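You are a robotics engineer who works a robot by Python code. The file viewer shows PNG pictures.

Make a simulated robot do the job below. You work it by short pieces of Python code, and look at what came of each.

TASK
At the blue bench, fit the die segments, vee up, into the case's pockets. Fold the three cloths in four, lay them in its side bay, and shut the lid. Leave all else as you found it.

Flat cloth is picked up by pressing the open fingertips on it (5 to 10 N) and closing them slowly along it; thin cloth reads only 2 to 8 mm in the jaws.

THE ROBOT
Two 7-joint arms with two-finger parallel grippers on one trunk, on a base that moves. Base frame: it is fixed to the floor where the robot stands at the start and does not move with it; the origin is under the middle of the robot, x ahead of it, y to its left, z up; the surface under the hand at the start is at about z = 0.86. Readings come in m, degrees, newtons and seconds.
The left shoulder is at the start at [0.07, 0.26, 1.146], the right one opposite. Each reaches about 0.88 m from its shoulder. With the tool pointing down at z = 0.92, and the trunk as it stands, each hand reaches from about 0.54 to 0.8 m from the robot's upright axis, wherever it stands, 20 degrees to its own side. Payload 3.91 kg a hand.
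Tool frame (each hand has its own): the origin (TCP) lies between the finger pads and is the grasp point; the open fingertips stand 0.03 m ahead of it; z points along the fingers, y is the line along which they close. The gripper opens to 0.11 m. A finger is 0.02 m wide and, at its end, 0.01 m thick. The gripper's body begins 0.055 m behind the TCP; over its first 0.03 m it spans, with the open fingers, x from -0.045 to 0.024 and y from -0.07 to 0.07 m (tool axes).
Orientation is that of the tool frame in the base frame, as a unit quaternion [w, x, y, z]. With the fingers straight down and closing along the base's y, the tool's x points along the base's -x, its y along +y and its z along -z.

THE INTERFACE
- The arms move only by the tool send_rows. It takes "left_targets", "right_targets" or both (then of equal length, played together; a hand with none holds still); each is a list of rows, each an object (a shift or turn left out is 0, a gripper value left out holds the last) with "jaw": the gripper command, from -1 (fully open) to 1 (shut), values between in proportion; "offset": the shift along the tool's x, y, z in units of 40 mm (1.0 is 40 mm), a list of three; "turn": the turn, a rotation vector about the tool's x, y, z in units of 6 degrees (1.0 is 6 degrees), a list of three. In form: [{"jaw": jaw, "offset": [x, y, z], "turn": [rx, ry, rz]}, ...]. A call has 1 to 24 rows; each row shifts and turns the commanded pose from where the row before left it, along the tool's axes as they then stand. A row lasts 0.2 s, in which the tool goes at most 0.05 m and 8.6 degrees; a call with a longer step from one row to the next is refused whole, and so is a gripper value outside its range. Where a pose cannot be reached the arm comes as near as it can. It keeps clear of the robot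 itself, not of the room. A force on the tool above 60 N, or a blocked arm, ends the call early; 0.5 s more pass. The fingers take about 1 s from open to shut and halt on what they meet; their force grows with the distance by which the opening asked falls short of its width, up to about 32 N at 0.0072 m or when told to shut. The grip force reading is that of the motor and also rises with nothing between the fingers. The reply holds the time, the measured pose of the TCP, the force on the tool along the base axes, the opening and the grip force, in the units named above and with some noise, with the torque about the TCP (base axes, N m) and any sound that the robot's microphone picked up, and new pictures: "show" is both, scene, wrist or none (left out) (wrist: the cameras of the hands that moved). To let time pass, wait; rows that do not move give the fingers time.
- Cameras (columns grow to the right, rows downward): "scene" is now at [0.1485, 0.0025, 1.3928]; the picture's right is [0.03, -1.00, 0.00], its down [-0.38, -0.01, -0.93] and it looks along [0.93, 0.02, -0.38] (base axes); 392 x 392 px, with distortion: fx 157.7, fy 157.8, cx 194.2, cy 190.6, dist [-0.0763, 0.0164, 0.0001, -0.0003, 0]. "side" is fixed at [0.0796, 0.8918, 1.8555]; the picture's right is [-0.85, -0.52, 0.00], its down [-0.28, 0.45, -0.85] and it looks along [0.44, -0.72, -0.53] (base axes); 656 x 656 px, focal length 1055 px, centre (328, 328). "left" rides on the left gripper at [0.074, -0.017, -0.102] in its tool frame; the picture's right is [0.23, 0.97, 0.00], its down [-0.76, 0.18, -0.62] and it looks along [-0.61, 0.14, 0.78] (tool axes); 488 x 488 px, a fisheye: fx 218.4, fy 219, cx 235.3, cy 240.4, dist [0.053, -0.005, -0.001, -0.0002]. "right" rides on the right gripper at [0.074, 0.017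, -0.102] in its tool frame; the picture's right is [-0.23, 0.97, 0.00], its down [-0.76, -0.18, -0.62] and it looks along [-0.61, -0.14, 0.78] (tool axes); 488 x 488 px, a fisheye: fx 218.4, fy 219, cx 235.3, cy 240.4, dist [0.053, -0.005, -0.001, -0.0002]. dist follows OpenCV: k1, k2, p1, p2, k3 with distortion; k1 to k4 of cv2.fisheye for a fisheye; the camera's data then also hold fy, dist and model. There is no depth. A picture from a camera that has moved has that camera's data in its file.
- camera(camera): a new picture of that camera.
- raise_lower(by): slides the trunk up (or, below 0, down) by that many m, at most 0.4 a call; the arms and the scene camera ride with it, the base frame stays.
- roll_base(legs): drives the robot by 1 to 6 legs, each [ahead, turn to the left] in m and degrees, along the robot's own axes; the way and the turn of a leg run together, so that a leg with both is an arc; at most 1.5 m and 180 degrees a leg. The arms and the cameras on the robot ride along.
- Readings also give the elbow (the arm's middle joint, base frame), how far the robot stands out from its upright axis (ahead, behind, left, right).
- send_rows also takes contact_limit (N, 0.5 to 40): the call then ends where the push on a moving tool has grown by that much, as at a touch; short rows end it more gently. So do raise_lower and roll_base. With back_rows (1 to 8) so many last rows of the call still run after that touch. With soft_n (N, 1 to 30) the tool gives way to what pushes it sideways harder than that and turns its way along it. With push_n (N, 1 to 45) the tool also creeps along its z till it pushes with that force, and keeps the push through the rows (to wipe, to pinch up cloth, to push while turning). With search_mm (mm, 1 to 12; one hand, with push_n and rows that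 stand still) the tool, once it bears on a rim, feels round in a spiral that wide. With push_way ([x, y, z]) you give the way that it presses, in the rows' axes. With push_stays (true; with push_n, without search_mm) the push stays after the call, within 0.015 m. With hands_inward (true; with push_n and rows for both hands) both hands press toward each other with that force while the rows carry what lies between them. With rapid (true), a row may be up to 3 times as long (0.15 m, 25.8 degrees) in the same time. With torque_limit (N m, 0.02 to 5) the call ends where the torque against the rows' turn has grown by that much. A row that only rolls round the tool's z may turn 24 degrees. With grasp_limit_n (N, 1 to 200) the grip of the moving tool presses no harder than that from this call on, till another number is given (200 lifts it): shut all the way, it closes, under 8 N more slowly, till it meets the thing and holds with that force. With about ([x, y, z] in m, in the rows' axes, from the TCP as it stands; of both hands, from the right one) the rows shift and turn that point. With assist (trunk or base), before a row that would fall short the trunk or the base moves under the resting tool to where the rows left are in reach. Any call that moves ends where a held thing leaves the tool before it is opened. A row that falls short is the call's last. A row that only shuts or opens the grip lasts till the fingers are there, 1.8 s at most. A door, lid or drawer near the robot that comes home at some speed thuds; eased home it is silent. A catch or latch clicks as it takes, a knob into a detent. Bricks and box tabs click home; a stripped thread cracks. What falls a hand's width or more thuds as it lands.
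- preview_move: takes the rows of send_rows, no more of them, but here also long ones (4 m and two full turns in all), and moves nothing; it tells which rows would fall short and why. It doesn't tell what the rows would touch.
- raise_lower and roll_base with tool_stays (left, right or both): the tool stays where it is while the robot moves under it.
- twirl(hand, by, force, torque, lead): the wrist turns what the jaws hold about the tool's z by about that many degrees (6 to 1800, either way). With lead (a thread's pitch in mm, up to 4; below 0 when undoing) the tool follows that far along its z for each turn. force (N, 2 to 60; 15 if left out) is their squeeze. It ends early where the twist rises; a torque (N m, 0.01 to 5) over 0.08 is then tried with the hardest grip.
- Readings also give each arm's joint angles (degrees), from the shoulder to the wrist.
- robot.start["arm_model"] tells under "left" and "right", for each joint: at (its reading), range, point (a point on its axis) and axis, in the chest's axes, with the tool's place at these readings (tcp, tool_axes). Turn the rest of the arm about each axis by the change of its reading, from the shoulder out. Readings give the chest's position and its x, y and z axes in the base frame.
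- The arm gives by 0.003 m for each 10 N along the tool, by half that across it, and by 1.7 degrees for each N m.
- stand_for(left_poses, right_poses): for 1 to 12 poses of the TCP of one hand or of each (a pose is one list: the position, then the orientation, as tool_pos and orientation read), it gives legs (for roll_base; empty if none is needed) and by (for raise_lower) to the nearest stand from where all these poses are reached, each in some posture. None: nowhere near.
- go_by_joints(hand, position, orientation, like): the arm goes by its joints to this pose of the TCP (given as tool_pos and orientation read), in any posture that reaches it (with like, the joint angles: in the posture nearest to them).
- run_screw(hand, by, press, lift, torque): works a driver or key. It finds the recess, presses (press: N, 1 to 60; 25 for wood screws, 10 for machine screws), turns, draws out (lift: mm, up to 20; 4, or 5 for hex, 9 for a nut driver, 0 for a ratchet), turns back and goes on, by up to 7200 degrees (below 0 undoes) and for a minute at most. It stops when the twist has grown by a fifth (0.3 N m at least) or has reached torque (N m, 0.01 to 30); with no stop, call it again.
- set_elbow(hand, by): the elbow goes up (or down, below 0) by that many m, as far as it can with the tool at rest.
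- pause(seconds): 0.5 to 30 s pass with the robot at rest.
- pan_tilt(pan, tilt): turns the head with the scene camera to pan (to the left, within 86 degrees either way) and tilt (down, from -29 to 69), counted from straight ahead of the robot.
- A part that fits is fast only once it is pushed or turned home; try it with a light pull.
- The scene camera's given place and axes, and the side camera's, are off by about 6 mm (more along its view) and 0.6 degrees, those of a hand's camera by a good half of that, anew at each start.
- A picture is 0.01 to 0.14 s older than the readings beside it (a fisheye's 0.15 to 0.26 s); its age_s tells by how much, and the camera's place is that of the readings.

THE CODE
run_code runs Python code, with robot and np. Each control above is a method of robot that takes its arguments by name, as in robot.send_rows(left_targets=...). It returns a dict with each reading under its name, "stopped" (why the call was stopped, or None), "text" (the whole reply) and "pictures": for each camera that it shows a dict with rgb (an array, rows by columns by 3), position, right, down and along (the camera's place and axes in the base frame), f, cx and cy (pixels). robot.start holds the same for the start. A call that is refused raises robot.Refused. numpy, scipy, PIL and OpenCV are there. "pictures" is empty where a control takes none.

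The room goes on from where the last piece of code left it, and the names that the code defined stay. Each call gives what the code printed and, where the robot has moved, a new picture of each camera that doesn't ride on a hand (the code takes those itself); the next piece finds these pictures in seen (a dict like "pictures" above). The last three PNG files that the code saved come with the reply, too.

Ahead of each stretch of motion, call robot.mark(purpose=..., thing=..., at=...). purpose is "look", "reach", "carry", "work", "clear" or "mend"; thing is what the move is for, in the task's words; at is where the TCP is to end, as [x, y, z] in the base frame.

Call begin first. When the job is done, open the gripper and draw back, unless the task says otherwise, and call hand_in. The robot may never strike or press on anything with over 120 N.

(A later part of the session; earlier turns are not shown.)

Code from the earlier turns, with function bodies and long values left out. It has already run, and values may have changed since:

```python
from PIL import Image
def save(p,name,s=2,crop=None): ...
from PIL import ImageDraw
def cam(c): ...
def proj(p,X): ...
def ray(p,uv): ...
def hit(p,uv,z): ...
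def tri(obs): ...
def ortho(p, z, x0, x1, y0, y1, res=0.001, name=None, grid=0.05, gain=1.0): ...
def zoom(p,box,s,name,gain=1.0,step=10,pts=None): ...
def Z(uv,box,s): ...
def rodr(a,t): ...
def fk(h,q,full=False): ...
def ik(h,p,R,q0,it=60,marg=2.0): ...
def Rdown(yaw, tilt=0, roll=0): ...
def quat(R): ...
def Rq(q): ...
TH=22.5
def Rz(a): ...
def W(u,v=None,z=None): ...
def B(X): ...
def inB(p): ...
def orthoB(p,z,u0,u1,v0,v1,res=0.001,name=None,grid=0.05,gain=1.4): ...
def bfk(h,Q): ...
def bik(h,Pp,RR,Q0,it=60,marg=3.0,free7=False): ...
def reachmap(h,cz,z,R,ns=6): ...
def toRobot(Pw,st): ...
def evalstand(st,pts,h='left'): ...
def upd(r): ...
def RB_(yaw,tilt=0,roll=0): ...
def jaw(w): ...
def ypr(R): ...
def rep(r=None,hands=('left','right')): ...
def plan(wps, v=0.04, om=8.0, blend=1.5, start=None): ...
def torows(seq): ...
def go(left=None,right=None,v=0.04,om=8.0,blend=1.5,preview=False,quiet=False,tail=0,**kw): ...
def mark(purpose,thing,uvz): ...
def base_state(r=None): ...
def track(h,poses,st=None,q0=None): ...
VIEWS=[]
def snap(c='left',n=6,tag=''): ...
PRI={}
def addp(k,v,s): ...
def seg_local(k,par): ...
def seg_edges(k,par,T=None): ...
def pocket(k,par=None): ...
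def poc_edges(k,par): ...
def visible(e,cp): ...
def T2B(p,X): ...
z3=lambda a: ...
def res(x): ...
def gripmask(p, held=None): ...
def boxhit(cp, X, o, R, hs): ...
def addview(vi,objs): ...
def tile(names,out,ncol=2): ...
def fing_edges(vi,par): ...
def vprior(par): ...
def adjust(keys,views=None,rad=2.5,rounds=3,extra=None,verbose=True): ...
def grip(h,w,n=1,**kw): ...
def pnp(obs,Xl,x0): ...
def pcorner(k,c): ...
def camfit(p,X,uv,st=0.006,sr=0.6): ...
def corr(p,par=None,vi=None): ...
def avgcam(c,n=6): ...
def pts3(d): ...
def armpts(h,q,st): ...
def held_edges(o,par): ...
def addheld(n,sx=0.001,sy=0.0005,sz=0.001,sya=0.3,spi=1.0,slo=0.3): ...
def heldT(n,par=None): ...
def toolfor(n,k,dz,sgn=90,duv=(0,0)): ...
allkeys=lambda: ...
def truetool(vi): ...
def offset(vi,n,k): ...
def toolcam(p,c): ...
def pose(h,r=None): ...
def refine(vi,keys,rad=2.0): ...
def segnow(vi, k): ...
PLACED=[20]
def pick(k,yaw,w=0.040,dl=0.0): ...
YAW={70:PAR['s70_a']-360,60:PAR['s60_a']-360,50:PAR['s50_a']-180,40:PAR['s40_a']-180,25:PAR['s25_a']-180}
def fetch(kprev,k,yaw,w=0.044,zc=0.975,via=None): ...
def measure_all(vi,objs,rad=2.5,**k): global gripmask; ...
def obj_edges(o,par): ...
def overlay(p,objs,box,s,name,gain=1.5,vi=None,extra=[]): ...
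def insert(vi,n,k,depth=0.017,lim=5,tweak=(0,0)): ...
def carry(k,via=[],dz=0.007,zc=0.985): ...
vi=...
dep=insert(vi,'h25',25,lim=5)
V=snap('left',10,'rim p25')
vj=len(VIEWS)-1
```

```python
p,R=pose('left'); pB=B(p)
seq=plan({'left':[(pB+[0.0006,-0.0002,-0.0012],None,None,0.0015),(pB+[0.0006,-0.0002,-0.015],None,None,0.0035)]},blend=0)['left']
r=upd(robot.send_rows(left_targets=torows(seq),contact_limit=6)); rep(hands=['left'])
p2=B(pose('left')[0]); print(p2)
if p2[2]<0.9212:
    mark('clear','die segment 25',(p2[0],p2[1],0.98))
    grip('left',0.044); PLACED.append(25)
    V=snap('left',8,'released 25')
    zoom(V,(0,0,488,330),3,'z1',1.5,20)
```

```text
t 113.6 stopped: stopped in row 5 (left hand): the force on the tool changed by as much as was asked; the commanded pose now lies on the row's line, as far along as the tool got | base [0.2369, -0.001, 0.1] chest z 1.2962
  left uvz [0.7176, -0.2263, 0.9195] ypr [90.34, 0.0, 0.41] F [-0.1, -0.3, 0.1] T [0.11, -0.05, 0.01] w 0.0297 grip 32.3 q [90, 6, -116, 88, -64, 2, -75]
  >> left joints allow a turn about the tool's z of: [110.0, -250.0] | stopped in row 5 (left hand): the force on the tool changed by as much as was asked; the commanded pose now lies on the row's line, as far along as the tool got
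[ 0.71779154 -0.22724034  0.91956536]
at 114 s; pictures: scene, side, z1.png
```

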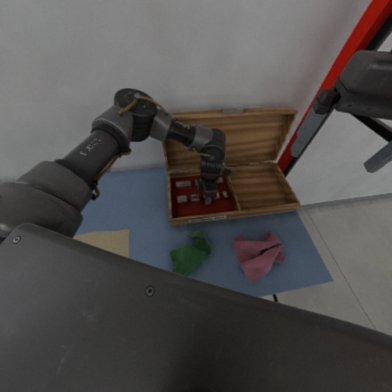

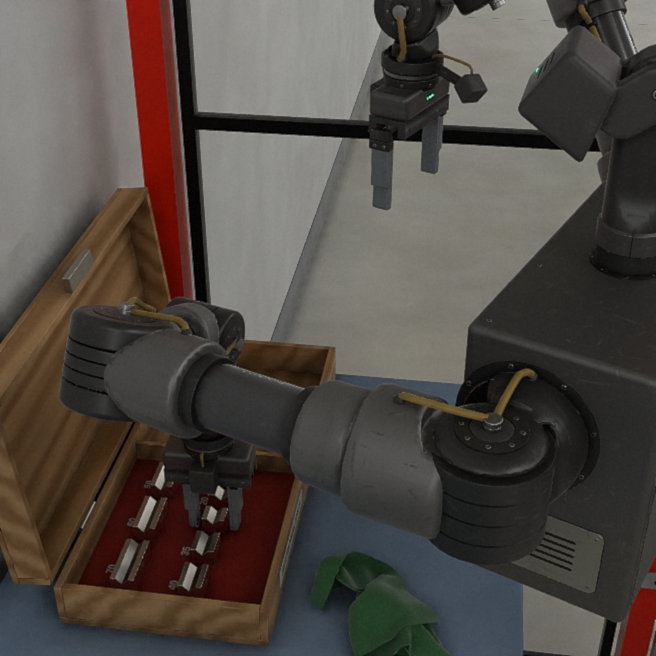

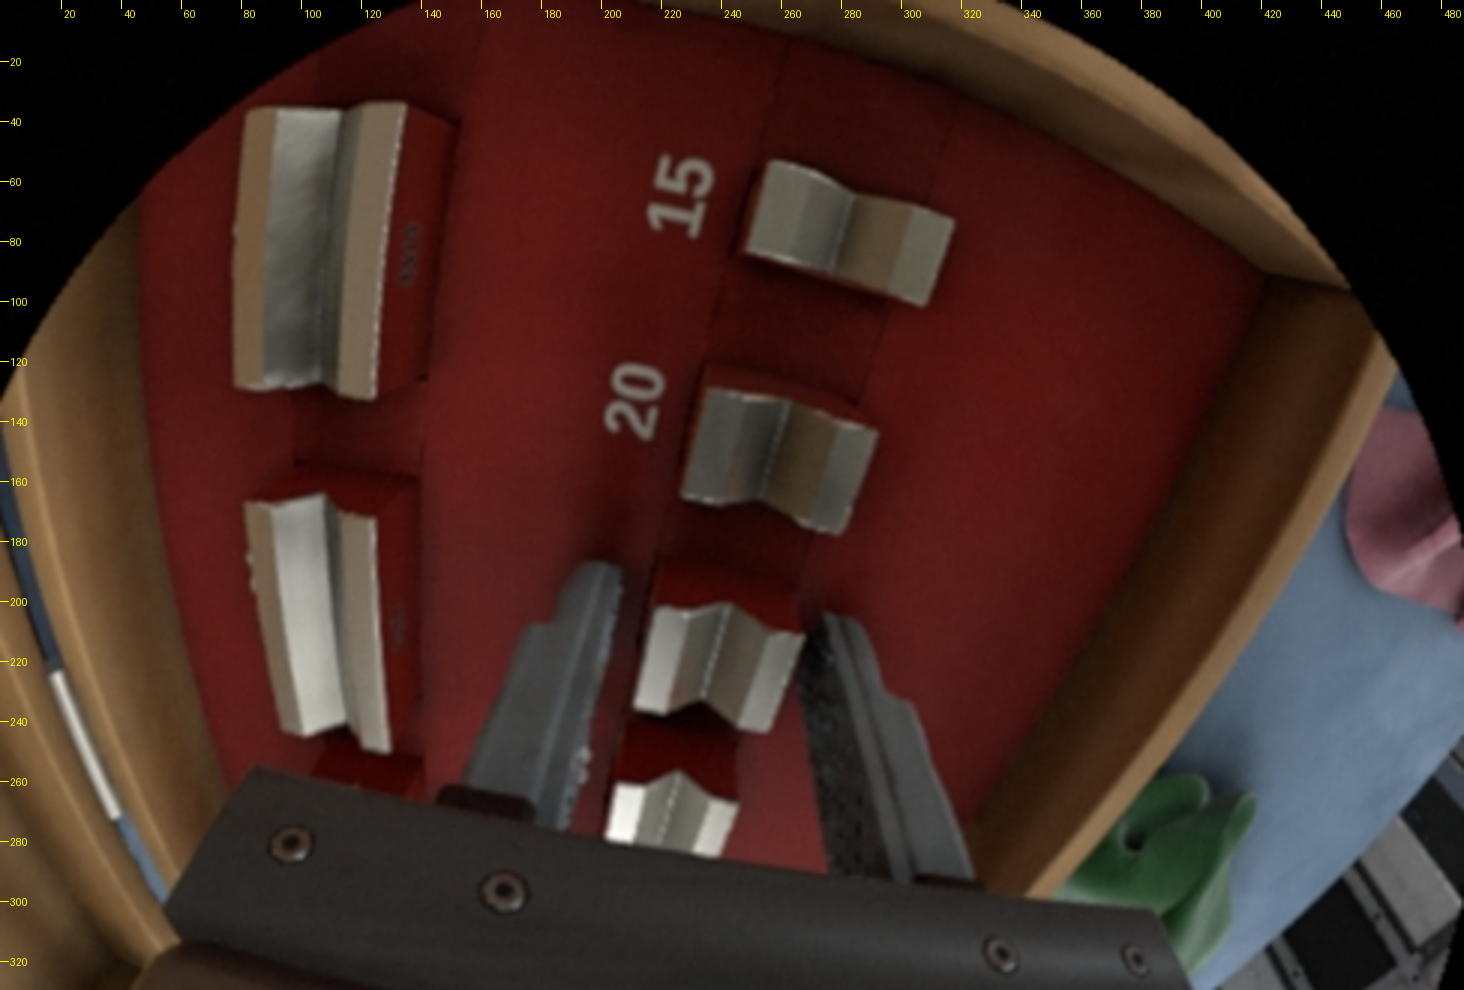

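```python
SEED={'left':np.array([95,35,-125,110,-60,0,90.]),'right':np.array([95,35,-125,110,-60,0,90.])}
print(fk('left',SEED['left']),fk('right',SEED['right']))
def margin(h,pts,st,Rs=None,offs=(0,0.015,0.03,0.05)):
    G=toRobot(W(np.array(pts)),st); sh=np.array([0.07,0.26 if h=='left' else -0.26,0])
    d=G-sh; d[:,2]=0; d/=np.linalg.norm(d,axis=1,keepdims=True)
    GG=np.vstack([G+o*d for o in offs]); RR=np.tile(Rdown(0),(len(GG),1,1)) if Rs is None else np.tile(np.array([Rz(st[2]).T@R for R in Rs]),(len(offs),1,1))
    Q,e=bik(h,GG,RR,np.tile(SEED[h],(len(GG),1)),free7=True,it=50)
    return G,(e<1e-3).reshape(len(offs),-1).sum(0),Q[:len(G)]
ptsR=[(0.365,0.13,0.89),(0.64,0.13,0.92),(0.68,0.0,1.17),(0.55,0.2,0.89),(0.69,-0.47,0.91),(0.78,-0.47,1.06),(0.74,-0.55,0.91),(0.36,-0.335,0.89),(0.54,-0.335,0.89),(0.41,-0.05,0.89)]
ptsL=[(0.365,0.38,0.89),(0.64,0.38,0.92),(0.68,0.28,1.17),(0.55,0.10,0.92),(0.5,-0.04,0.89),(0.5,-0.1,0.89)]
def mkst(u0,v0,hb,cz): w=W(u0,v0,0); return (w[0],w[1],TH+hb,cz)
for cz in (1.3,):
 for (u0,v0,hb) in [(0.05,0.05,10),(0.05,0.05,20),(0.05,0.1,10),(0.05,0.1,20),(0.08,0.05,20),(0.08,0.1,10),(0.08,0.1,20),(0.08,0.1,0),(0.1,0.0,20),(0.1,0.0,30),(0.05,0.0,20),(0.05,0.15,0),(0.05,0.15,15)]:
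    st=mkst(u0,v0,hb,cz); G,a,_=margin('right',ptsR,st); G2,b,_=margin('left',ptsL,st)
    print(cz,(u0,v0,hb),a,b,'near R',G[0,:2].round(2),G[7,:2].round(2),G[9,:2].round(2))
```

```text
(array([ 0.44053175,  0.27245125, -0.37987382]), array([[-0.30802469,  0.94402884, -0.11802689],
       [ 0.95088974,  0.30946372, -0.00639554],
       [ 0.03048747, -0.11420055, -0.9929898 ]])) (array([ 0.44059888, -0.27230734, -0.3798169 ]), array([[-0.30808626, -0.94402248, -0.117917  ],
       [-0.95087475,  0.30950701,  0.00652893],
       [ 0.03033268,  0.11413577, -0.99300199]]))
1.3 (0.05, 0.05, 10) [4 3 4 3 3 0 0 4 4 4] [4 4 2 4 0 0] near R [0.32 0.02] [ 0.24 -0.43] [ 0.34 -0.16]
1.3 (0.05, 0.05, 20) [4 4 4 4 4 0 0 4 4 4] [4 1 0 0 0 0] near R [ 0.32 -0.03] [ 0.16 -0.47] [ 0.3  -0.22]
1.3 (0.05, 0.1, 10) [4 4 4 4 2 0 0 4 4 4] [4 4 2 2 0 0] near R [ 0.32 -0.03] [ 0.23 -0.48] [ 0.33 -0.21]
1.3 (0.05, 0.1, 20) [4 4 4 4 3 0 0 4 4 4] [4 2 0 0 0 0] near R [ 0.31 -0.08] [ 0.14 -0.51] [ 0.29 -0.26]
1.3 (0.08, 0.05, 20) [4 4 4 4 4 1 1 4 4 4] [4 3 1 1 0 0] near R [ 0.3  -0.02] [ 0.13 -0.46] [ 0.28 -0.21]
1.3 (0.08, 0.1, 10) [4 4 4 4 3 0 0 4 4 4] [4 4 3 3 0 0] near R [ 0.29 -0.02] [ 0.2  -0.48] [ 0.3  -0.21]
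1.3 (0.08, 0.1, 20) [4 4 4 4 4 0 0 4 4 3] [4 3 0 0 0 0] near R [ 0.28 -0.07] [ 0.11 -0.5 ] [ 0.26 -0.25]
1.3 (0.08, 0.1, 0) [4 3 4 2 1 0 0 4 4 4] [4 4 4 4 0 0] near R [0.28 0.03] [ 0.28 -0.44] [ 0.33 -0.15]
1.3 (0.1, 0.0, 20) [4 4 4 4 4 4 4 1 4 4] [4 4 2 4 0 0] near R [0.29 0.03] [ 0.13 -0.4 ] [ 0.27 -0.15]
1.3 (0.1, 0.0, 30) [4 4 4 4 4 2 4 1 4 2] [4 1 0 0 0 0] near R [ 0.29 -0.02] [ 0.06 -0.42] [ 0.24 -0.2 ]
1.3 (0.05, 0.0, 20) [4 4 4 4 4 1 1 3 4 4] [4 1 0 3 0 0] near R [0.34 0.01] [ 0.18 -0.42] [ 0.32 -0.17]
1.3 (0.05, 0.15, 0) [4 4 4 4 0 0 0 4 4 4] [4 4 4 4 0 0] near R [ 0.31 -0.02] [ 0.31 -0.48] [ 0.36 -0.2 ]
1.3 (0.05, 0.15, 15) [4 4 4 4 1 0 0 4 4 4] [4 3 0 0 0 0] near R [ 0.3 -0.1] [ 0.17 -0.55] [ 0.3  -0.29]
at 114 s; pictures: none, as the robot has not moved
```

```python
for (u0,v0,hb) in [(0.093,-0.038,20),(0.093,-0.038,25),(0.10,-0.015,20),(0.095,0.0,18)]:
    st=mkst(u0,v0,hb,1.3); G,a,_=margin('right',ptsR,st); G2,b,_=margin('left',ptsL,st)
    print((u0,v0,hb),a,b,'near R',G[0,:2].round(2),G[7,:2].round(2),G[9,:2].round(2))
def drive_end(legs,st=None):
    x,y,h,_=st or base_state()
    for d,a in legs:
        c=d if abs(a)<1e-6 else d*np.sin(np.radians(a)/2)/(np.radians(a)/2)
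        x+=c*np.cos(np.radians(h+a/2)); y+=c*np.sin(np.radians(h+a/2)); h+=a
    return B([x,y,0]).round(3)[:2],h-TH
for legs in ([[-0.14,0],[0,42.5]],[[-0.148,-18],[0,60.5]]): print(legs,drive_end(legs))
```

```text
(0.093, -0.038, 20) [4 4 4 2 4 4 4 0 4 4] [4 3 2 4 0 0] near R [0.31 0.06] [ 0.15 -0.37] [ 0.29 -0.12]
(0.093, -0.038, 25) [4 4 4 4 4 4 4 0 4 4] [4 2 0 4 0 0] near R [0.32 0.04] [ 0.12 -0.38] [ 0.28 -0.14]
(0.1, -0.015, 20) [4 4 4 4 4 4 4 0 4 4] [4 4 2 4 0 0] near R [0.3  0.05] [ 0.13 -0.39] [ 0.28 -0.14]
(0.095, 0.0, 18) [4 4 4 4 4 3 3 1 4 4] [4 4 3 4 0 0] near R [0.3  0.04] [ 0.15 -0.4 ] [ 0.28 -0.14]
[[-0.14, 0], [0, 42.5]] (array([ 0.091, -0.038]), np.float64(19.93124509758664))
[[-0.148, -18], [0, 60.5]] (array([ 0.095, -0.014]), np.float64(19.93124509758664))
at 114 s; pictures: none, as the robot has not moved
```

```python
def asif(st,wps):
    s0=base_state(); out=[]
    for w in wps:
        g=toRobot(W(w[0]),st); pw=g@Rz(s0[2]).T+[s0[0],s0[1],s0[3]]
        out.append((B(pw),Rz(s0[2]-st[2])@w[1])+tuple(w[2:]))
    return out
st=mkst(0.091,-0.038,22,base_state()[3])
wr=[((0.40,0.05,1.05),RB_(-70)),((0.37,0.132,0.95),RB_(-90)),((0.37,0.132,0.89),RB_(-90)),((0.40,0.132,0.96),RB_(-90)),((0.5,0.132,0.99),RB_(-90)),((0.575,0.132,0.895),RB_(-90)),((0.64,0.132,0.93),RB_(-90))]
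go(right=asif(st,wr),preview=True)
```

```text
28 rows; right hand would fall short: row 11, 12, 13, 14 (row 11: the arm would meet the other arm; short by 0.029 m and 0.0 degrees; another posture of the arm reaches the last pose; with assist the robot looks for a place from which the rows are in reach)
at 114 s; pictures: scene, side
```

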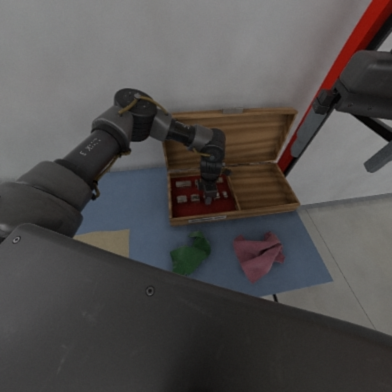

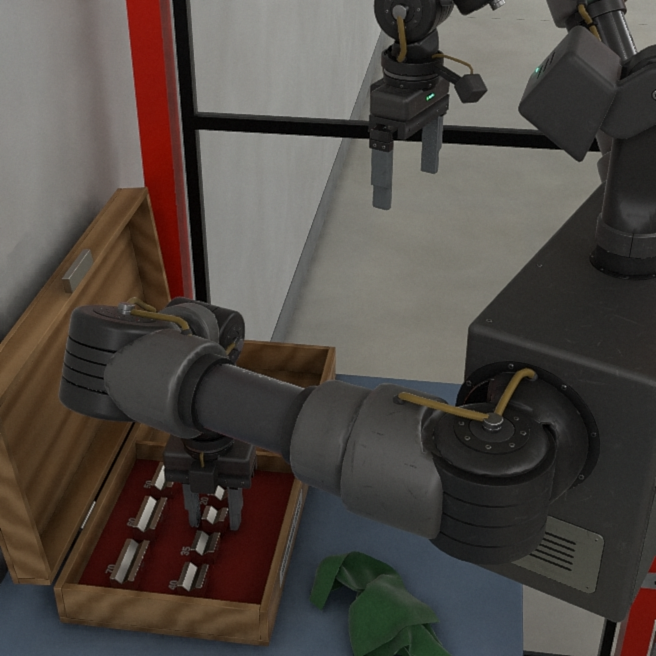

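```python
p2=B(pose('left')[0])
mark('clear','die segment 25',(0.69,-0.2,1.02))
go(left=[((p2[0],p2[1],0.96),None,0.044,0.025),((0.69,-0.2,1.02),RB_(-245),0.046)])
mark('reach','yellow cloth',(0.37,0.378,0.893))
r=upd(robot.roll_base(legs=[[-0.145,-8],[0,52]])); rep()
C3=avgcam('scene',8); save(C3,'scene',3)
V=snap('left',6,'yellow overview'); orthoB2=lambda p,z,u0,u1,v0,v1,res=0.001,name=None,grid=0.05,gain=1.4: ortho(corr(p),z,u0,u1,v0,v1,res,name,grid,gain)
orthoB2(V,0.862,0.28,0.75,0.0,0.5,0.0005,'o1')
```

```text
t 116.0 stopped: None | base [0.2369, -0.001, 0.1] chest z 1.2961
  left uvz [0.6896, -0.1995, 1.0204] ypr [114.94, 0.26, -0.02] F [0.3, -0.1, 0.2] T [0.02, 0.03, -0.01] w 0.0468 grip 0.1 q [102, 10, -111, 105, -69, 7, -38]
  >> left joints allow a turn about the tool's z of: [140.0, -210.0]
t 120.2 stopped: None | base [0.0923, 0.0086, 44.5] chest z 1.2967
  left uvz [0.5002, 0.2271, 1.0205] ypr [159.56, 0.35, 0.11] F [0.4, 0.7, 0.0] T [-0.09, 0.05, -0.01] w 0.0468 grip 0.0 q [102, 10, -111, 105, -69, 7, -38]
  right uvz [0.4762, -0.0286, 1.356] ypr [22.02, 0.09, 0.21] F [-0.1, 0.0, 0.1] T [0.0, 0.0, -0.01] w 0.11 grip 0.1 q [144, 24, -91, 119, -83, 53, -173]
at 120 s; pictures: scene, side, scene.png, o1.png
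```

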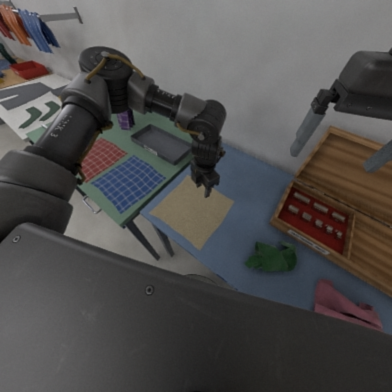

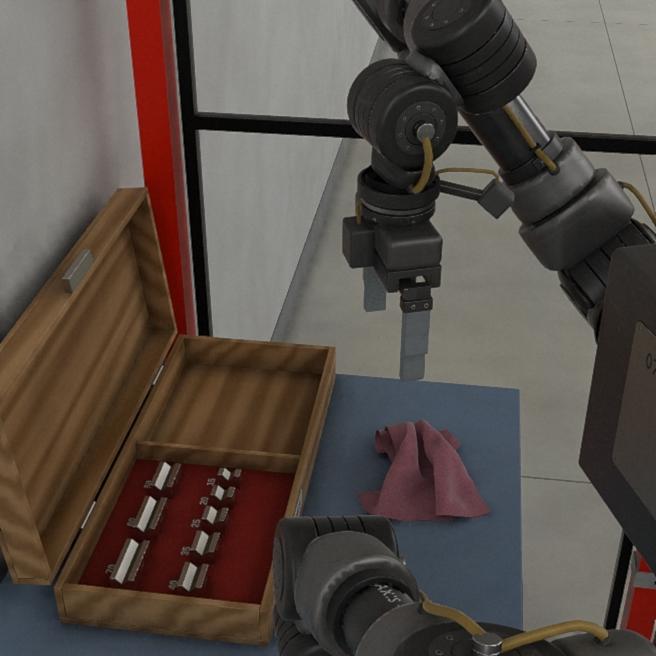

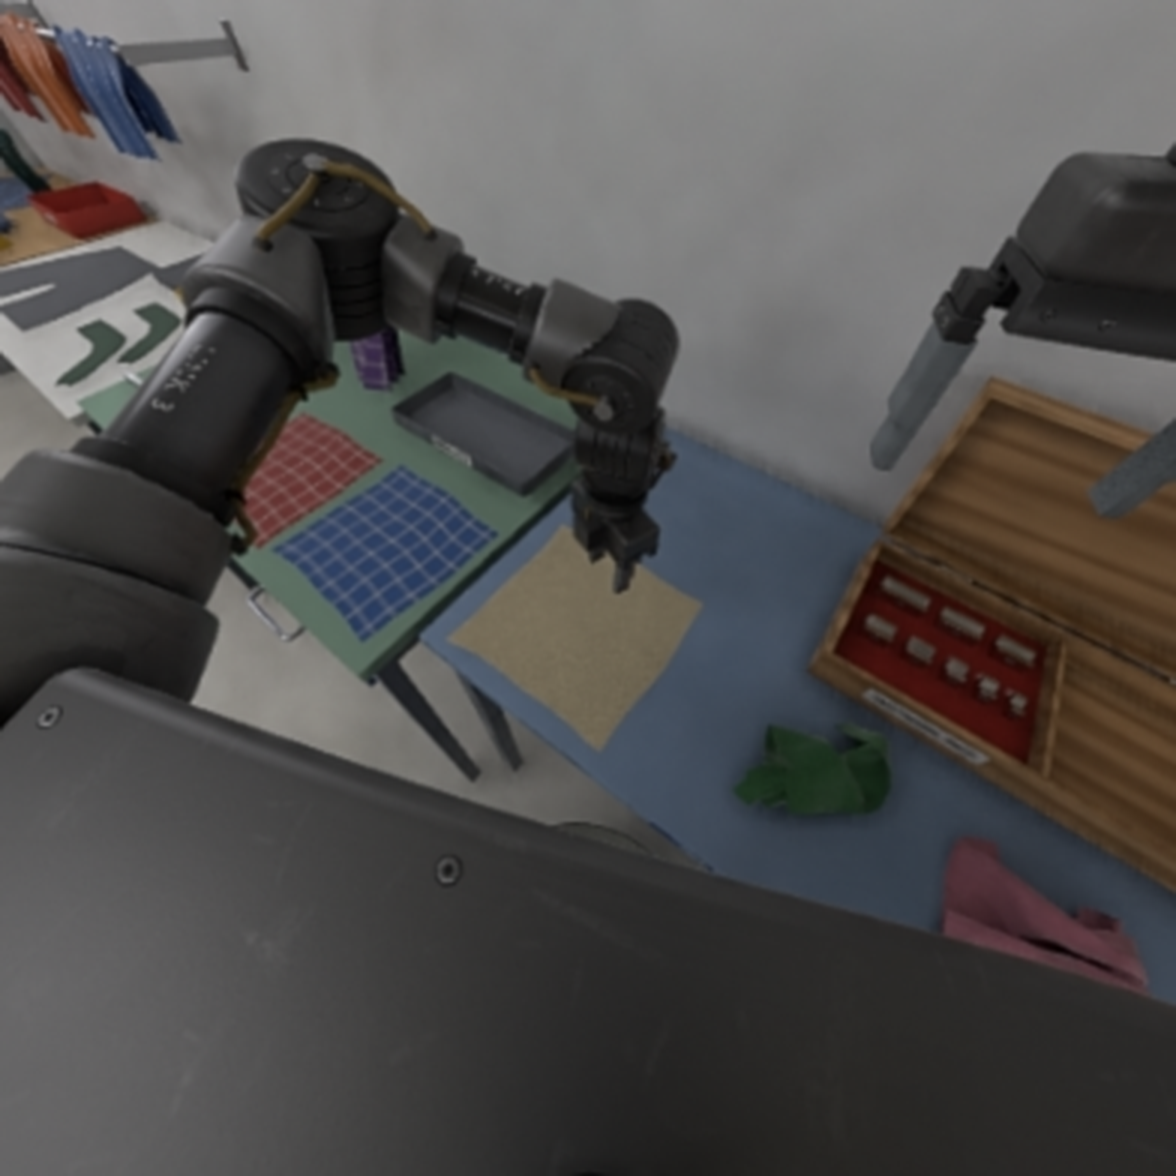

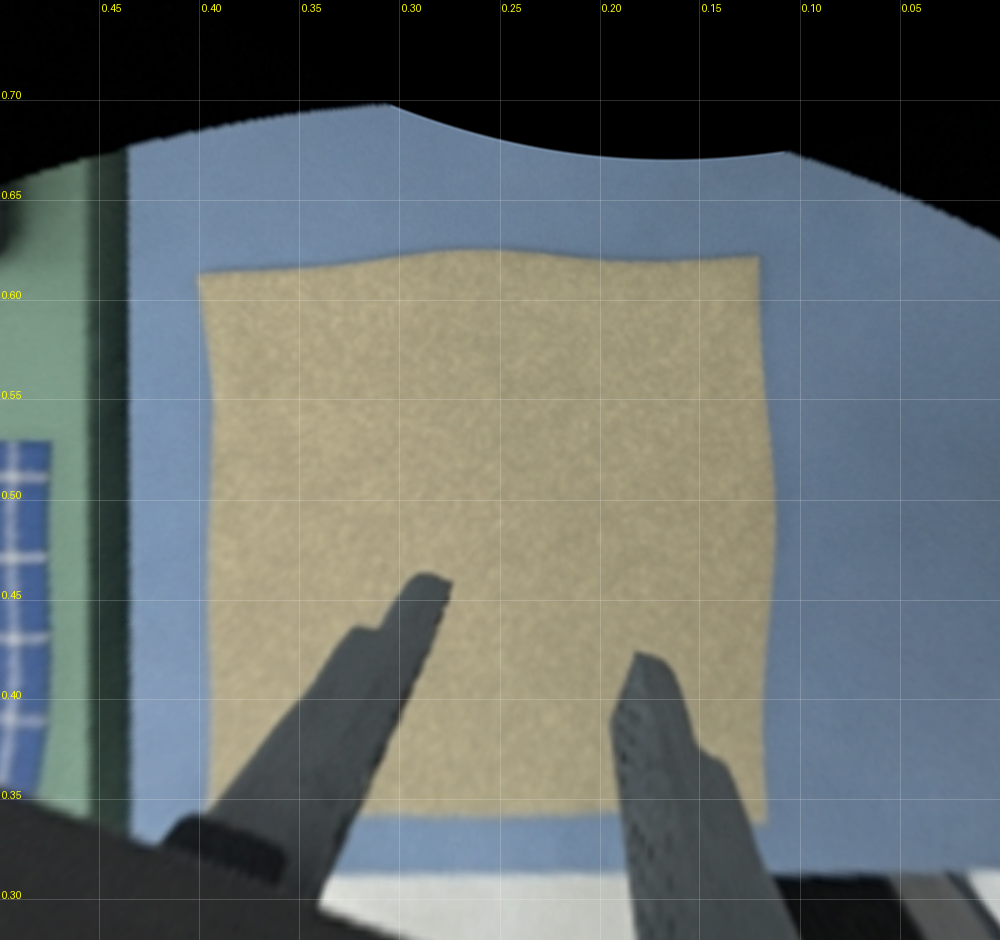

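```python
W0=0.046; ug=0.338+0.009+W0/2
mark('reach','yellow cloth',(ug,0.383,0.893))
wl=[((0.40,0.37,0.99),RB_(-110),W0),((ug,0.383,0.92),RB_(-90),W0)]
wr=[((0.39,0.11,1.03),RB_(-68),W0),((ug,0.132,0.92),RB_(-90),W0)]
r=go(left=wl,right=wr,preview=True)
if 'every row is in reach' in r['text']:
    go(left=wl,right=wr)
    VL=snap('left',5,'y hover'); VR=snap('right',5,'y hover')
    def tips(p):
        w=p['w']/2; return [T2B(p,[(-.01,s*w,.03),(.01,s*w,.03),(.01,s*(w+.01),.03),(-.01,s*(w+.01),.03),(-.01,s*w,.03)]) for s in (1,-1)]
    def otop(p,z,c,half,name,res=0.00025,polys=[],gain=1.4,grid=0.02):
        u0,u1,v0,v1=c[0]-half,c[0]+half,c[1]-half,c[1]+half
        orthoB2(p,z,u0,u1,v0,v1,res,name,grid,gain); I=Image.open(name+'.png'); D=ImageDraw.Draw(I)
        for pl in polys: D.line([((v1-a[1])/res,(u1-a[0])/res) for a in pl],fill=(255,0,0))
        I.save(name+'.png')
    otop(VL,0.862,(0.38,0.38),0.08,'a',polys=tips(VL)); otop(VR,0.862,(0.38,0.14),0.08,'b',polys=tips(VR)); tile(['a','b'],'z1')
```

```text
16 rows; every row is in reach
t 123.9 stopped: None | base [0.0923, 0.0085, 44.5] chest z 1.295
  left uvz [0.3699, 0.3832, 0.9201] ypr [-90.07, 0.16, -0.03] F [-0.0, -0.1, -0.1] T [0.01, -0.01, 0.0] w 0.0468 grip 0.1 q [91, 40, -117, 121, -66, -13, 56]
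  right uvz [0.372, 0.1324, 0.9209] ypr [-90.07, 0.06, -0.1] F [0.2, -0.1, -0.2] T [0.03, 0.04, 0.0] w 0.0461 grip 0.0 q [92, -15, -116, 111, -64, -7, -34]
  >> left joints allow a turn about the tool's z of: [230.0, -110.0] | right joints allow a turn about the tool's z of: [210.0, -140.0]
at 124 s; pictures: scene, side, z1.png
```

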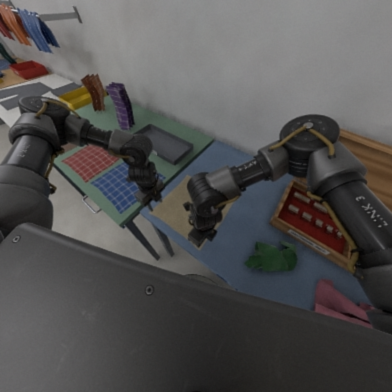

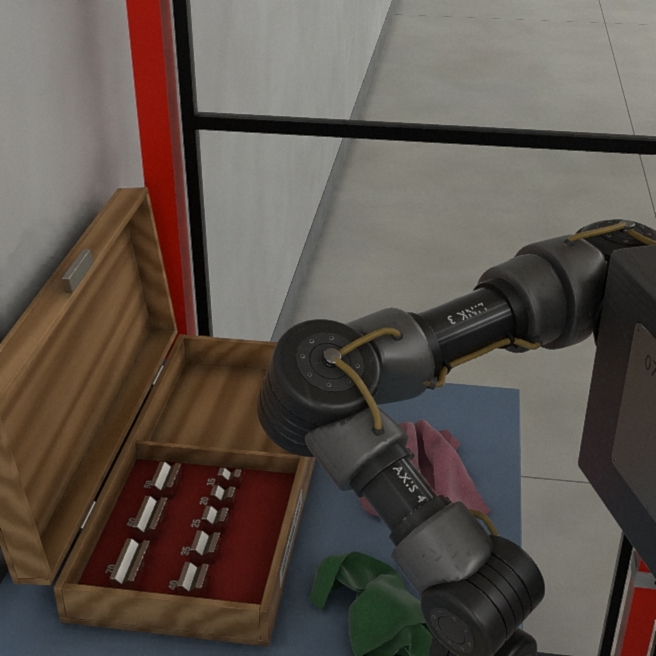

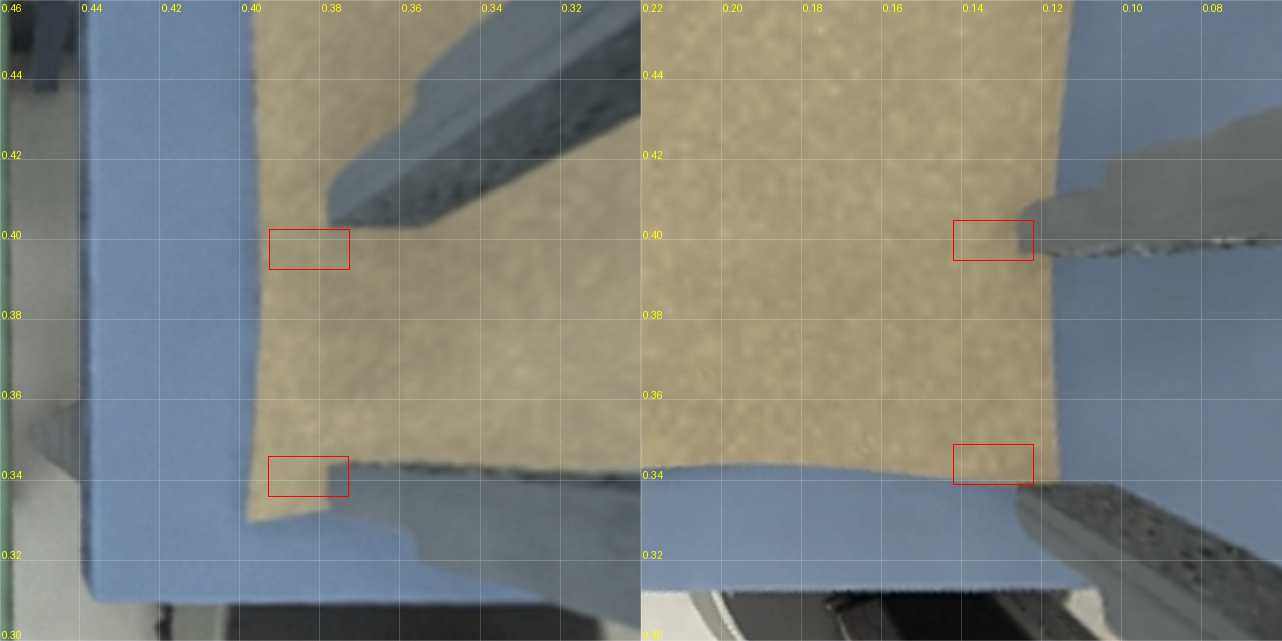

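```python
def pinch(hands,w0,push=7,n=8,wait=3):
    rows=[{} for i in range(wait)]+[{'jaw':jaw(w)} for w in np.linspace(w0,0,n+1)[1:]]+[{'jaw':1.0}]
    r=upd(robot.send_rows(**{h+'_targets':rows for h in hands},push_n=push)); rep(r,hands); return r
go(left=[((0.3655,0.382,0.8945),RB_(-90),W0)],right=[((0.3705,0.1315,0.8945),RB_(-90),W0)],v=0.012,blend=1)
pinch(['left','right'],W0)
VL=snap('left',4,'y pinch'); VR=snap('right',4,'y pinch')
zoom(VL,(120,80,360,300),3,'a',1.4,20); zoom(VR,(120,80,360,300),3,'b',1.4,20); tile(['a','b'],'z1')
```

```text
t 125.2 stopped: None | base [0.0923, 0.0086, 44.5] chest z 1.2986
  left uvz [0.3665, 0.382, 0.8943] ypr [-90.23, -0.51, -0.07] F [0.3, -0.1, 0.4] T [0.02, 0.04, 0.0] w 0.0468 grip 0.1 q [87, 40, -118, 119, -64, -17, 54]
  right uvz [0.3706, 0.1317, 0.8948] ypr [-90.07, -0.06, -0.32] F [0.1, -0.2, -0.2] T [0.03, 0.03, 0.0] w 0.0461 grip 0.1 q [85, -14, -116, 107, -67, -12, -38]
  >> left joints allow a turn about the tool's z of: [230.0, -120.0] | right joints allow a turn about the tool's z of: [210.0, -140.0]
t 128.3 stopped: None | base [0.0923, 0.0085, 44.5] chest z 1.2984
  left uvz [0.3658, 0.3817, 0.8917] ypr [-89.66, -0.29, 0.22] F [-1.1, -0.4, 6.4] T [-0.05, 0.07, 0.01] w 0.0024 grip 32.3 q [86, 40, -118, 118, -64, -17, 54]
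  right uvz [0.3696, 0.1318, 0.8914] ypr [-90.07, -0.38, 0.16] F [-0.3, 1.2, 4.9] T [0.04, 0.0, -0.01] w 0.0024 grip 31.7 q [85, -14, -117, 107, -67, -12, -38]
  >> left joints allow a turn about the tool's z of: [230.0, -120.0] | right joints allow a turn about the tool's z of: [210.0, -140.0]
at 128 s; pictures: scene, side, z1.png
```

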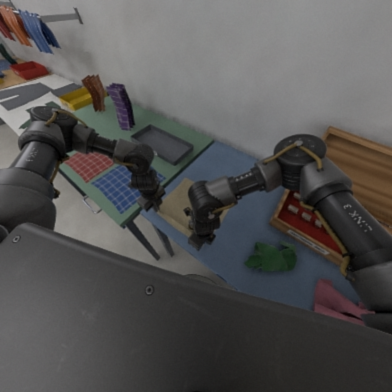

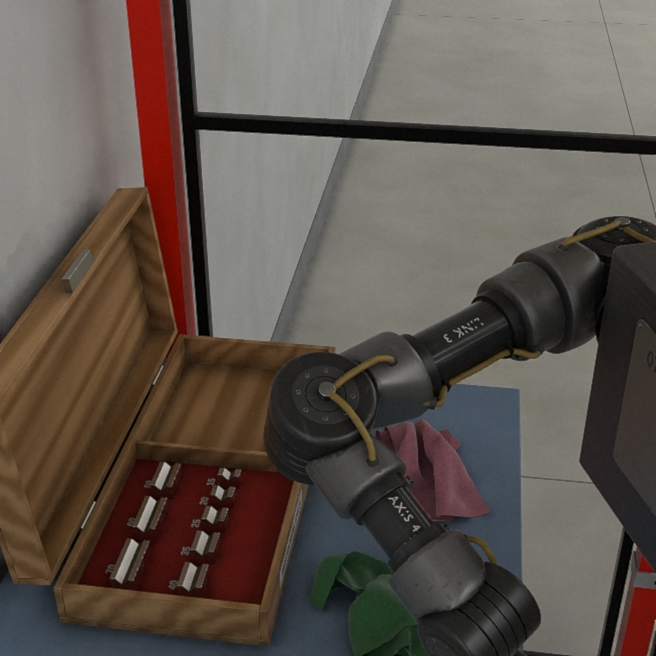

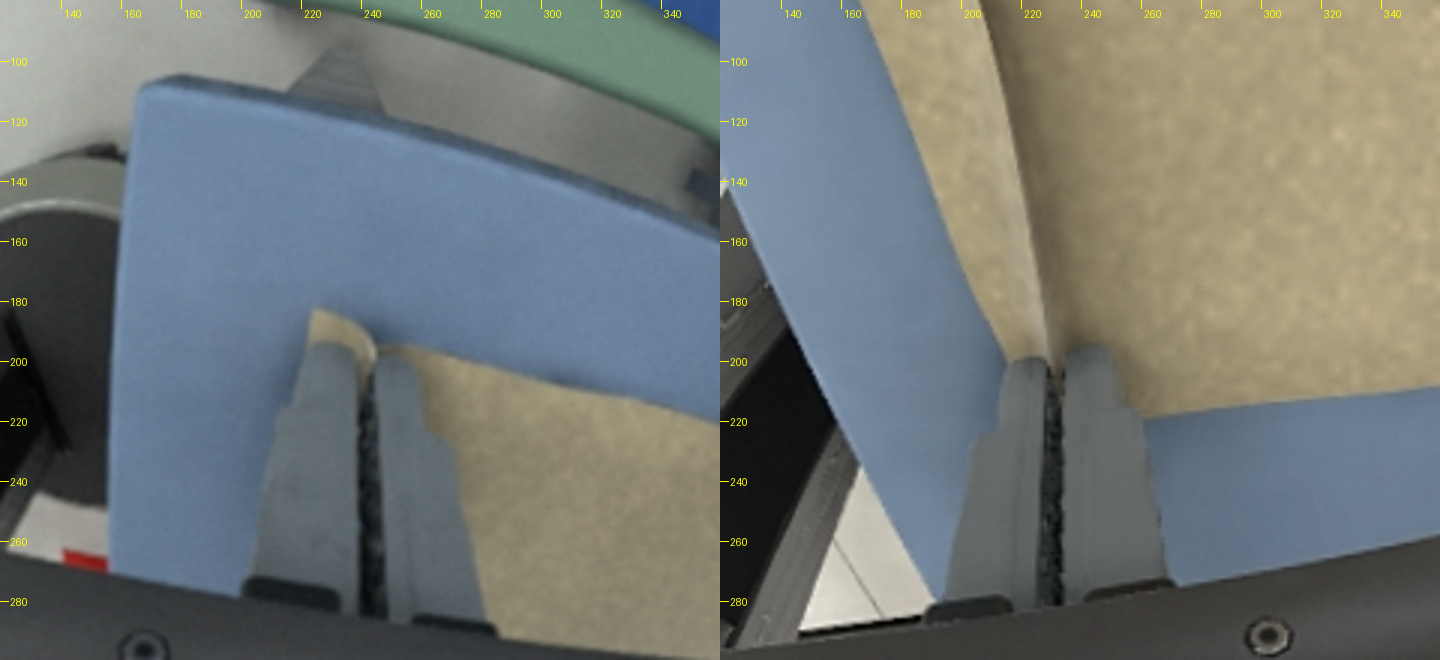

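```python
otop(VL,0.862,(0.49,0.36),0.16,'a',res=0.0005,grid=0.05); otop(VR,0.862,(0.49,0.2),0.16,'b',res=0.0005,grid=0.05)
mark('work','yellow cloth',(0.543,0.382,0.897))
ZT=0.8925
def arc(u0,u1,v,h,ts): return [((u0+(u1-u0)*(1-np.cos(np.pi*t))/2,v,ZT+h*np.sin(np.pi*t)),None) for t in ts]
go(left=arc(0.3658,0.541,0.382,0.088,[.12,.25,.38,.5,.62]),right=arc(0.3696,0.545,0.1318,0.088,[.12,.25,.38,.5,.62]),v=0.018)
VL=snap('left',4,'y mid'); VR=snap('right',4,'y mid')
otop(VL,0.862,(0.49,0.36),0.16,'c',res=0.0005,grid=0.05); otop(VR,0.862,(0.49,0.2),0.16,'d',res=0.0005,grid=0.05); tile(['a','b','c','d'],'z1')
zoom(VL,(0,0,488,330),2,'a',1.4,0); zoom(VR,(0,0,488,330),2,'b',1.4,0); tile(['a','b'],'z2')
```

```text
t 131.2 stopped: None | base [0.0923, 0.0085, 44.5] chest z 1.293
  left uvz [0.487, 0.3822, 0.9716] ypr [-89.66, -0.35, 0.32] F [0.2, -0.2, -0.2] T [-0.01, 0.02, 0.0] w 0.0024 grip 31.7 q [97, 30, -113, 101, -69, 2, 49]
  right uvz [0.492, 0.132, 0.9716] ypr [-90.07, -0.32, 0.06] F [-0.1, 0.1, 0.1] T [0.04, -0.02, 0.0] w 0.0024 grip 32.2 q [96, -1, -111, 103, -68, 1, -54]
  >> left joints allow a turn about the tool's z of: [230.0, -120.0] | right joints allow a turn about the tool's z of: [230.0, -120.0]
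at 132 s; pictures: scene, side, z1.png, z2.png
```

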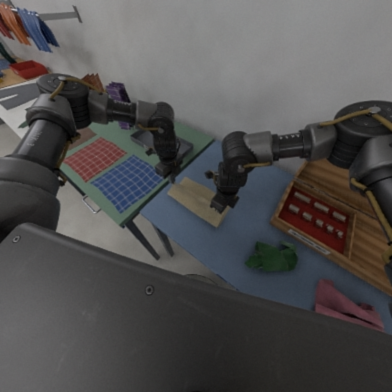

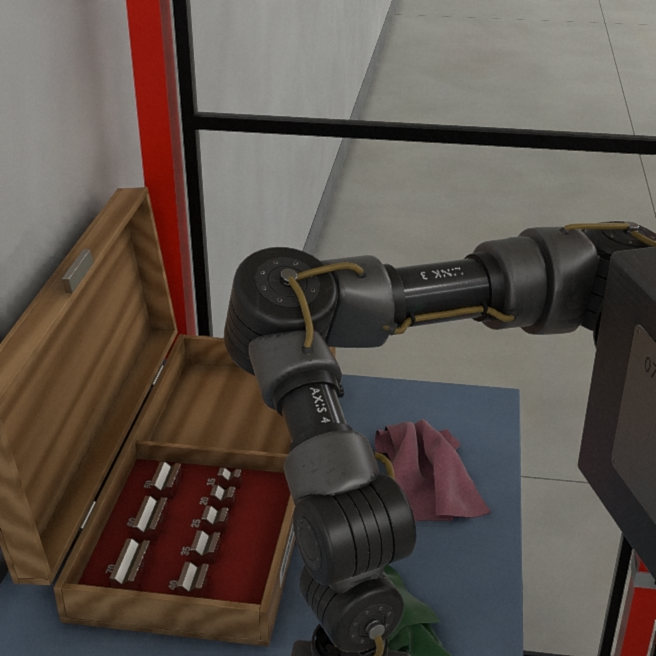

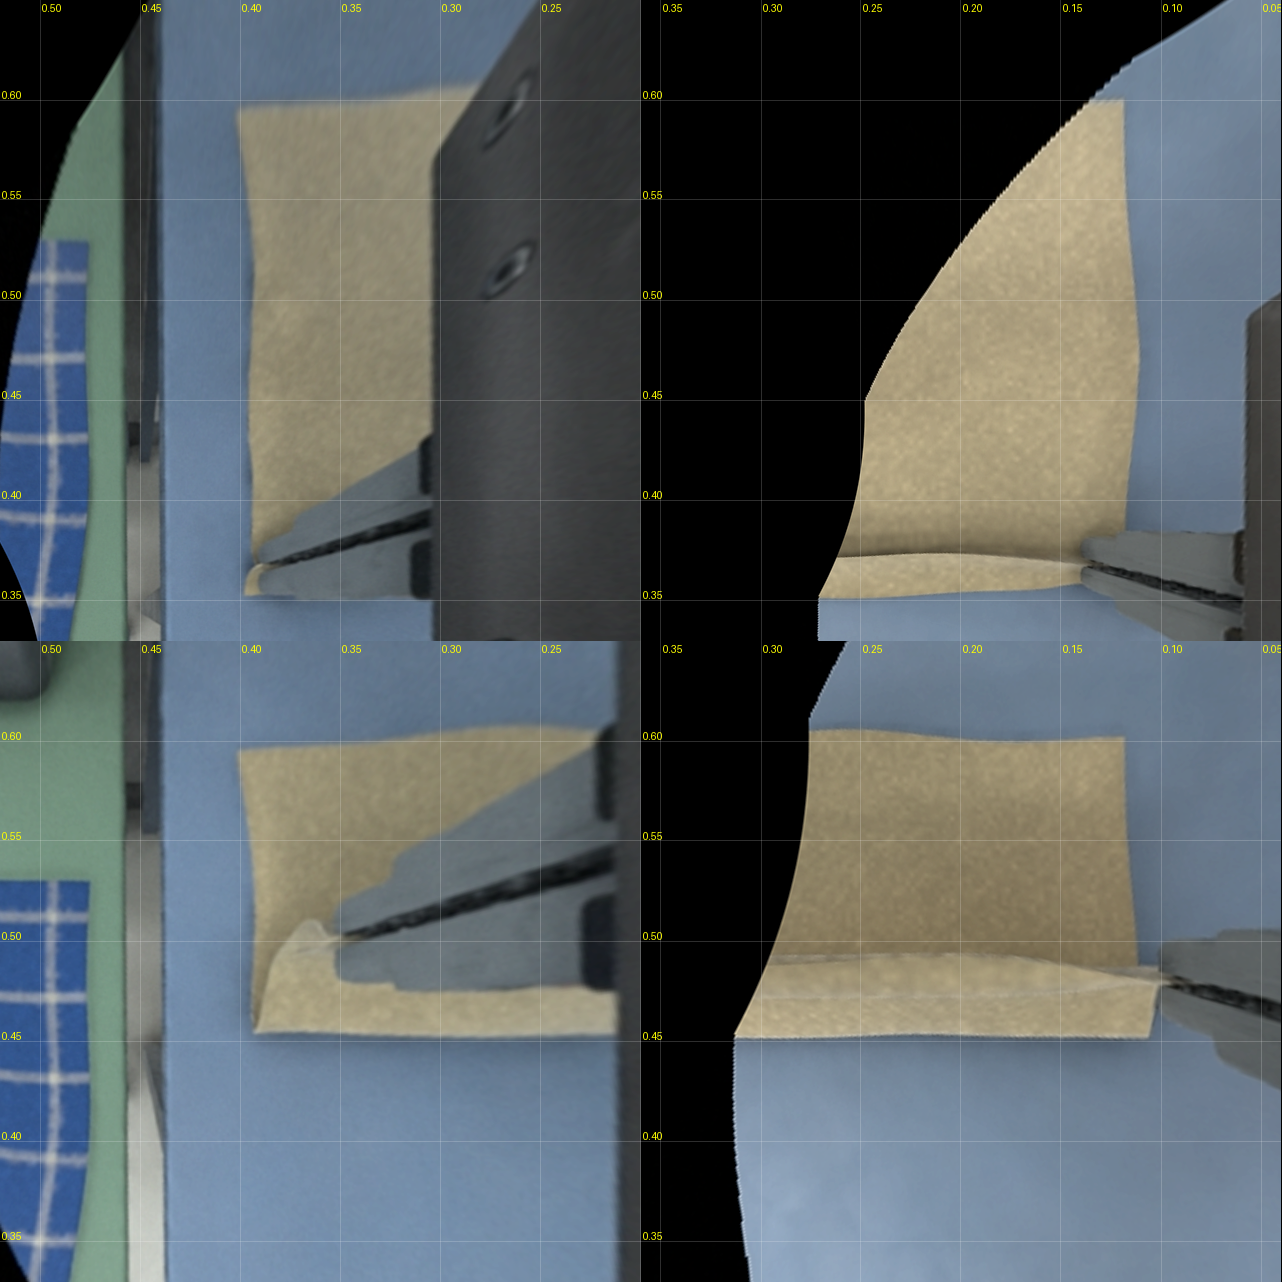

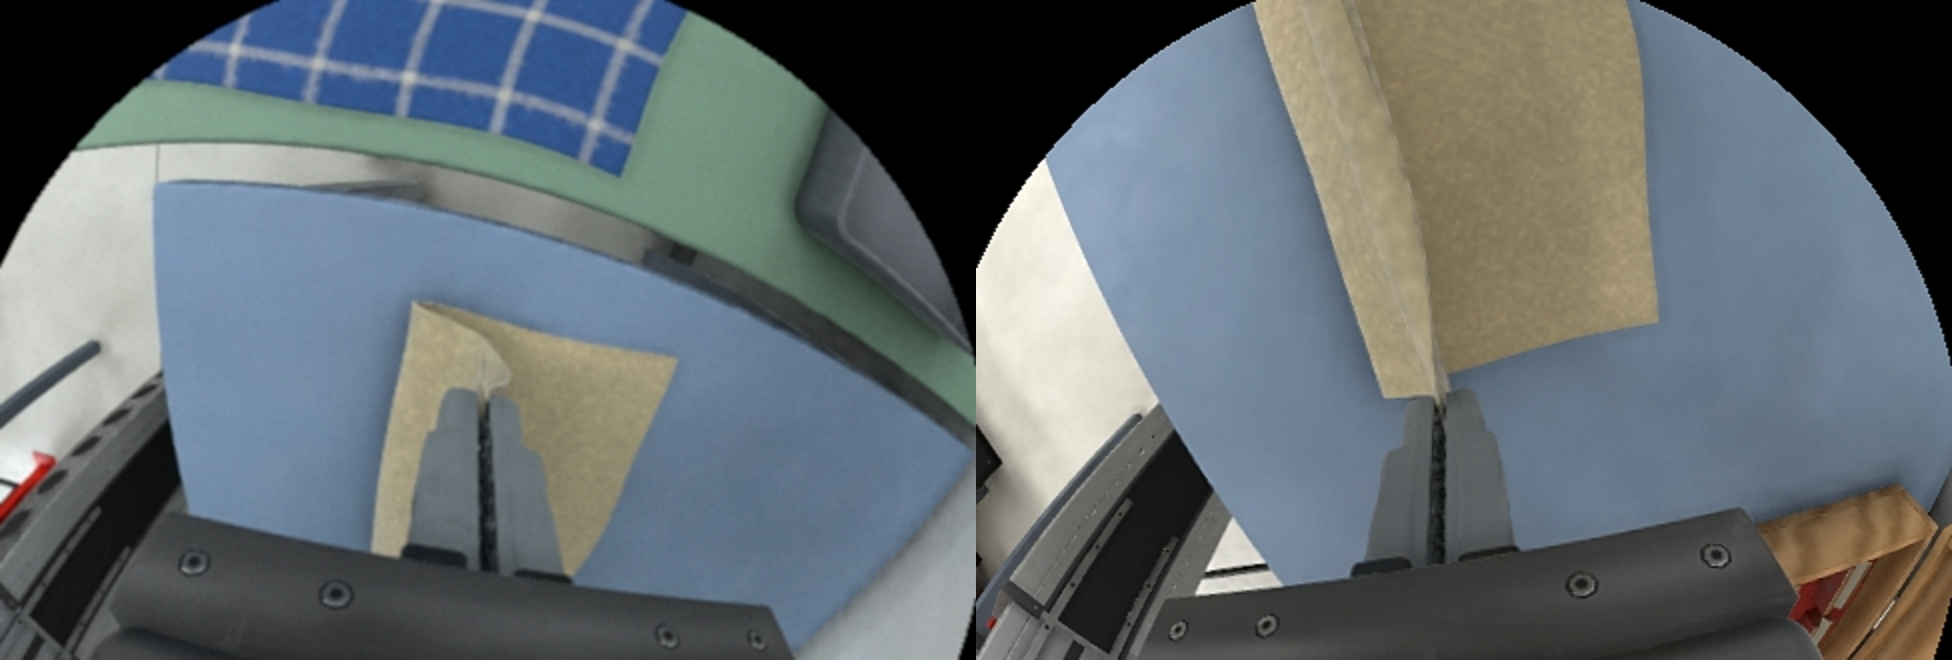

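```python
go(left=[((0.518,0.383,0.945),None),((0.536,0.384,0.92),None),((0.542,0.385,0.902),None)],right=[((0.524,0.1325,0.945),None),((0.543,0.133,0.92),None),((0.549,0.1335,0.902),None)],v=0.016)
VL0=snap('left',3,'y down'); VR0=snap('right',3,'y down')
mark('clear','yellow cloth',(0.63,0.385,0.94))
def relrows(h,dirv,steps):
    p,R=pose(h); seq=[(p,R,None)]
    for d,dz,w in steps: seq.append((p+W(np.array([dirv[0]*d,dirv[1]*d,dz])),R,w))
    return torows(seq)
steps=[(0.0,0,0.024),(0.008,0,0.046),(0.02,0,0.066),(0.034,0.0,0.066),(0.048,0.001,0.066),(0.062,0.004,0.066),(0.076,0.012,0.066),(0.086,0.028,0.066),(0.09,0.05,0.066)]
r=upd(robot.send_rows(left_targets=relrows('left',(1,0),steps),right_targets=relrows('right',(1,0),steps))); rep()
VL=snap('left',4,'y fold1'); VR=snap('right',4,'y fold1')
otop(VL0,0.864,(0.53,0.36),0.12,'a',res=0.0004,grid=0.05); otop(VR0,0.864,(0.53,0.17),0.12,'b',res=0.0004,grid=0.05)
otop(VL,0.864,(0.53,0.36),0.12,'c',res=0.0004,grid=0.05); otop(VR,0.864,(0.53,0.17),0.12,'d',res=0.0004,grid=0.05); tile(['a','b','c','d'],'z1')
zoom(VL,(0,0,488,330),2,'a',1.4,0); zoom(VR,(0,0,488,330),2,'b',1.4,0); tile(['a','b'],'z2')
```

```text
t 133.6 stopped: None | base [0.0923, 0.0085, 44.5] chest z 1.3003
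  left uvz [0.5419, 0.385, 0.9027] ypr [-89.66, -0.35, 0.32] F [0.1, 0.1, 2.0] T [-0.05, 0.02, 0.01] w 0.0024 grip 32.2 q [88, 21, -117, 80, -63, 3, 38]
  right uvz [0.5481, 0.1345, 0.903] ypr [-90.07, -0.32, 0.06] F [-0.2, -0.0, 1.1] T [0.05, -0.0, -0.01] w 0.0024 grip 32.2 q [89, -1, -118, 88, -62, 0, -69]
  >> left joints allow a turn about the tool's z of: [220.0, -140.0] | right joints allow a turn about the tool's z of: [250.0, -110.0]
t 140.8 stopped: None | base [0.0923, 0.0085, 44.5] chest z 1.3001
  left uvz [0.6325, 0.3845, 0.9512] ypr [-89.66, -0.35, 0.32] F [0.2, 0.5, 0.0] T [-0.06, 0.03, -0.01] w 0.0664 grip 0.0 q [91, 7, -119, 51, -67, 18, 26]
  right uvz [0.6385, 0.1338, 0.9516] ypr [-90.07, -0.25, -0.03] F [0.2, -0.1, -0.4] T [0.01, 0.03, -0.01] w 0.0661 grip 0.1 q [94, 1, -118, 75, -63, 11, -83]
  >> left joints allow a turn about the tool's z of: [210.0, -160.0] | right joints allow a turn about the tool's z of: [260.0, -100.0]
at 141 s; pictures: scene, side, z1.png, z2.png
```

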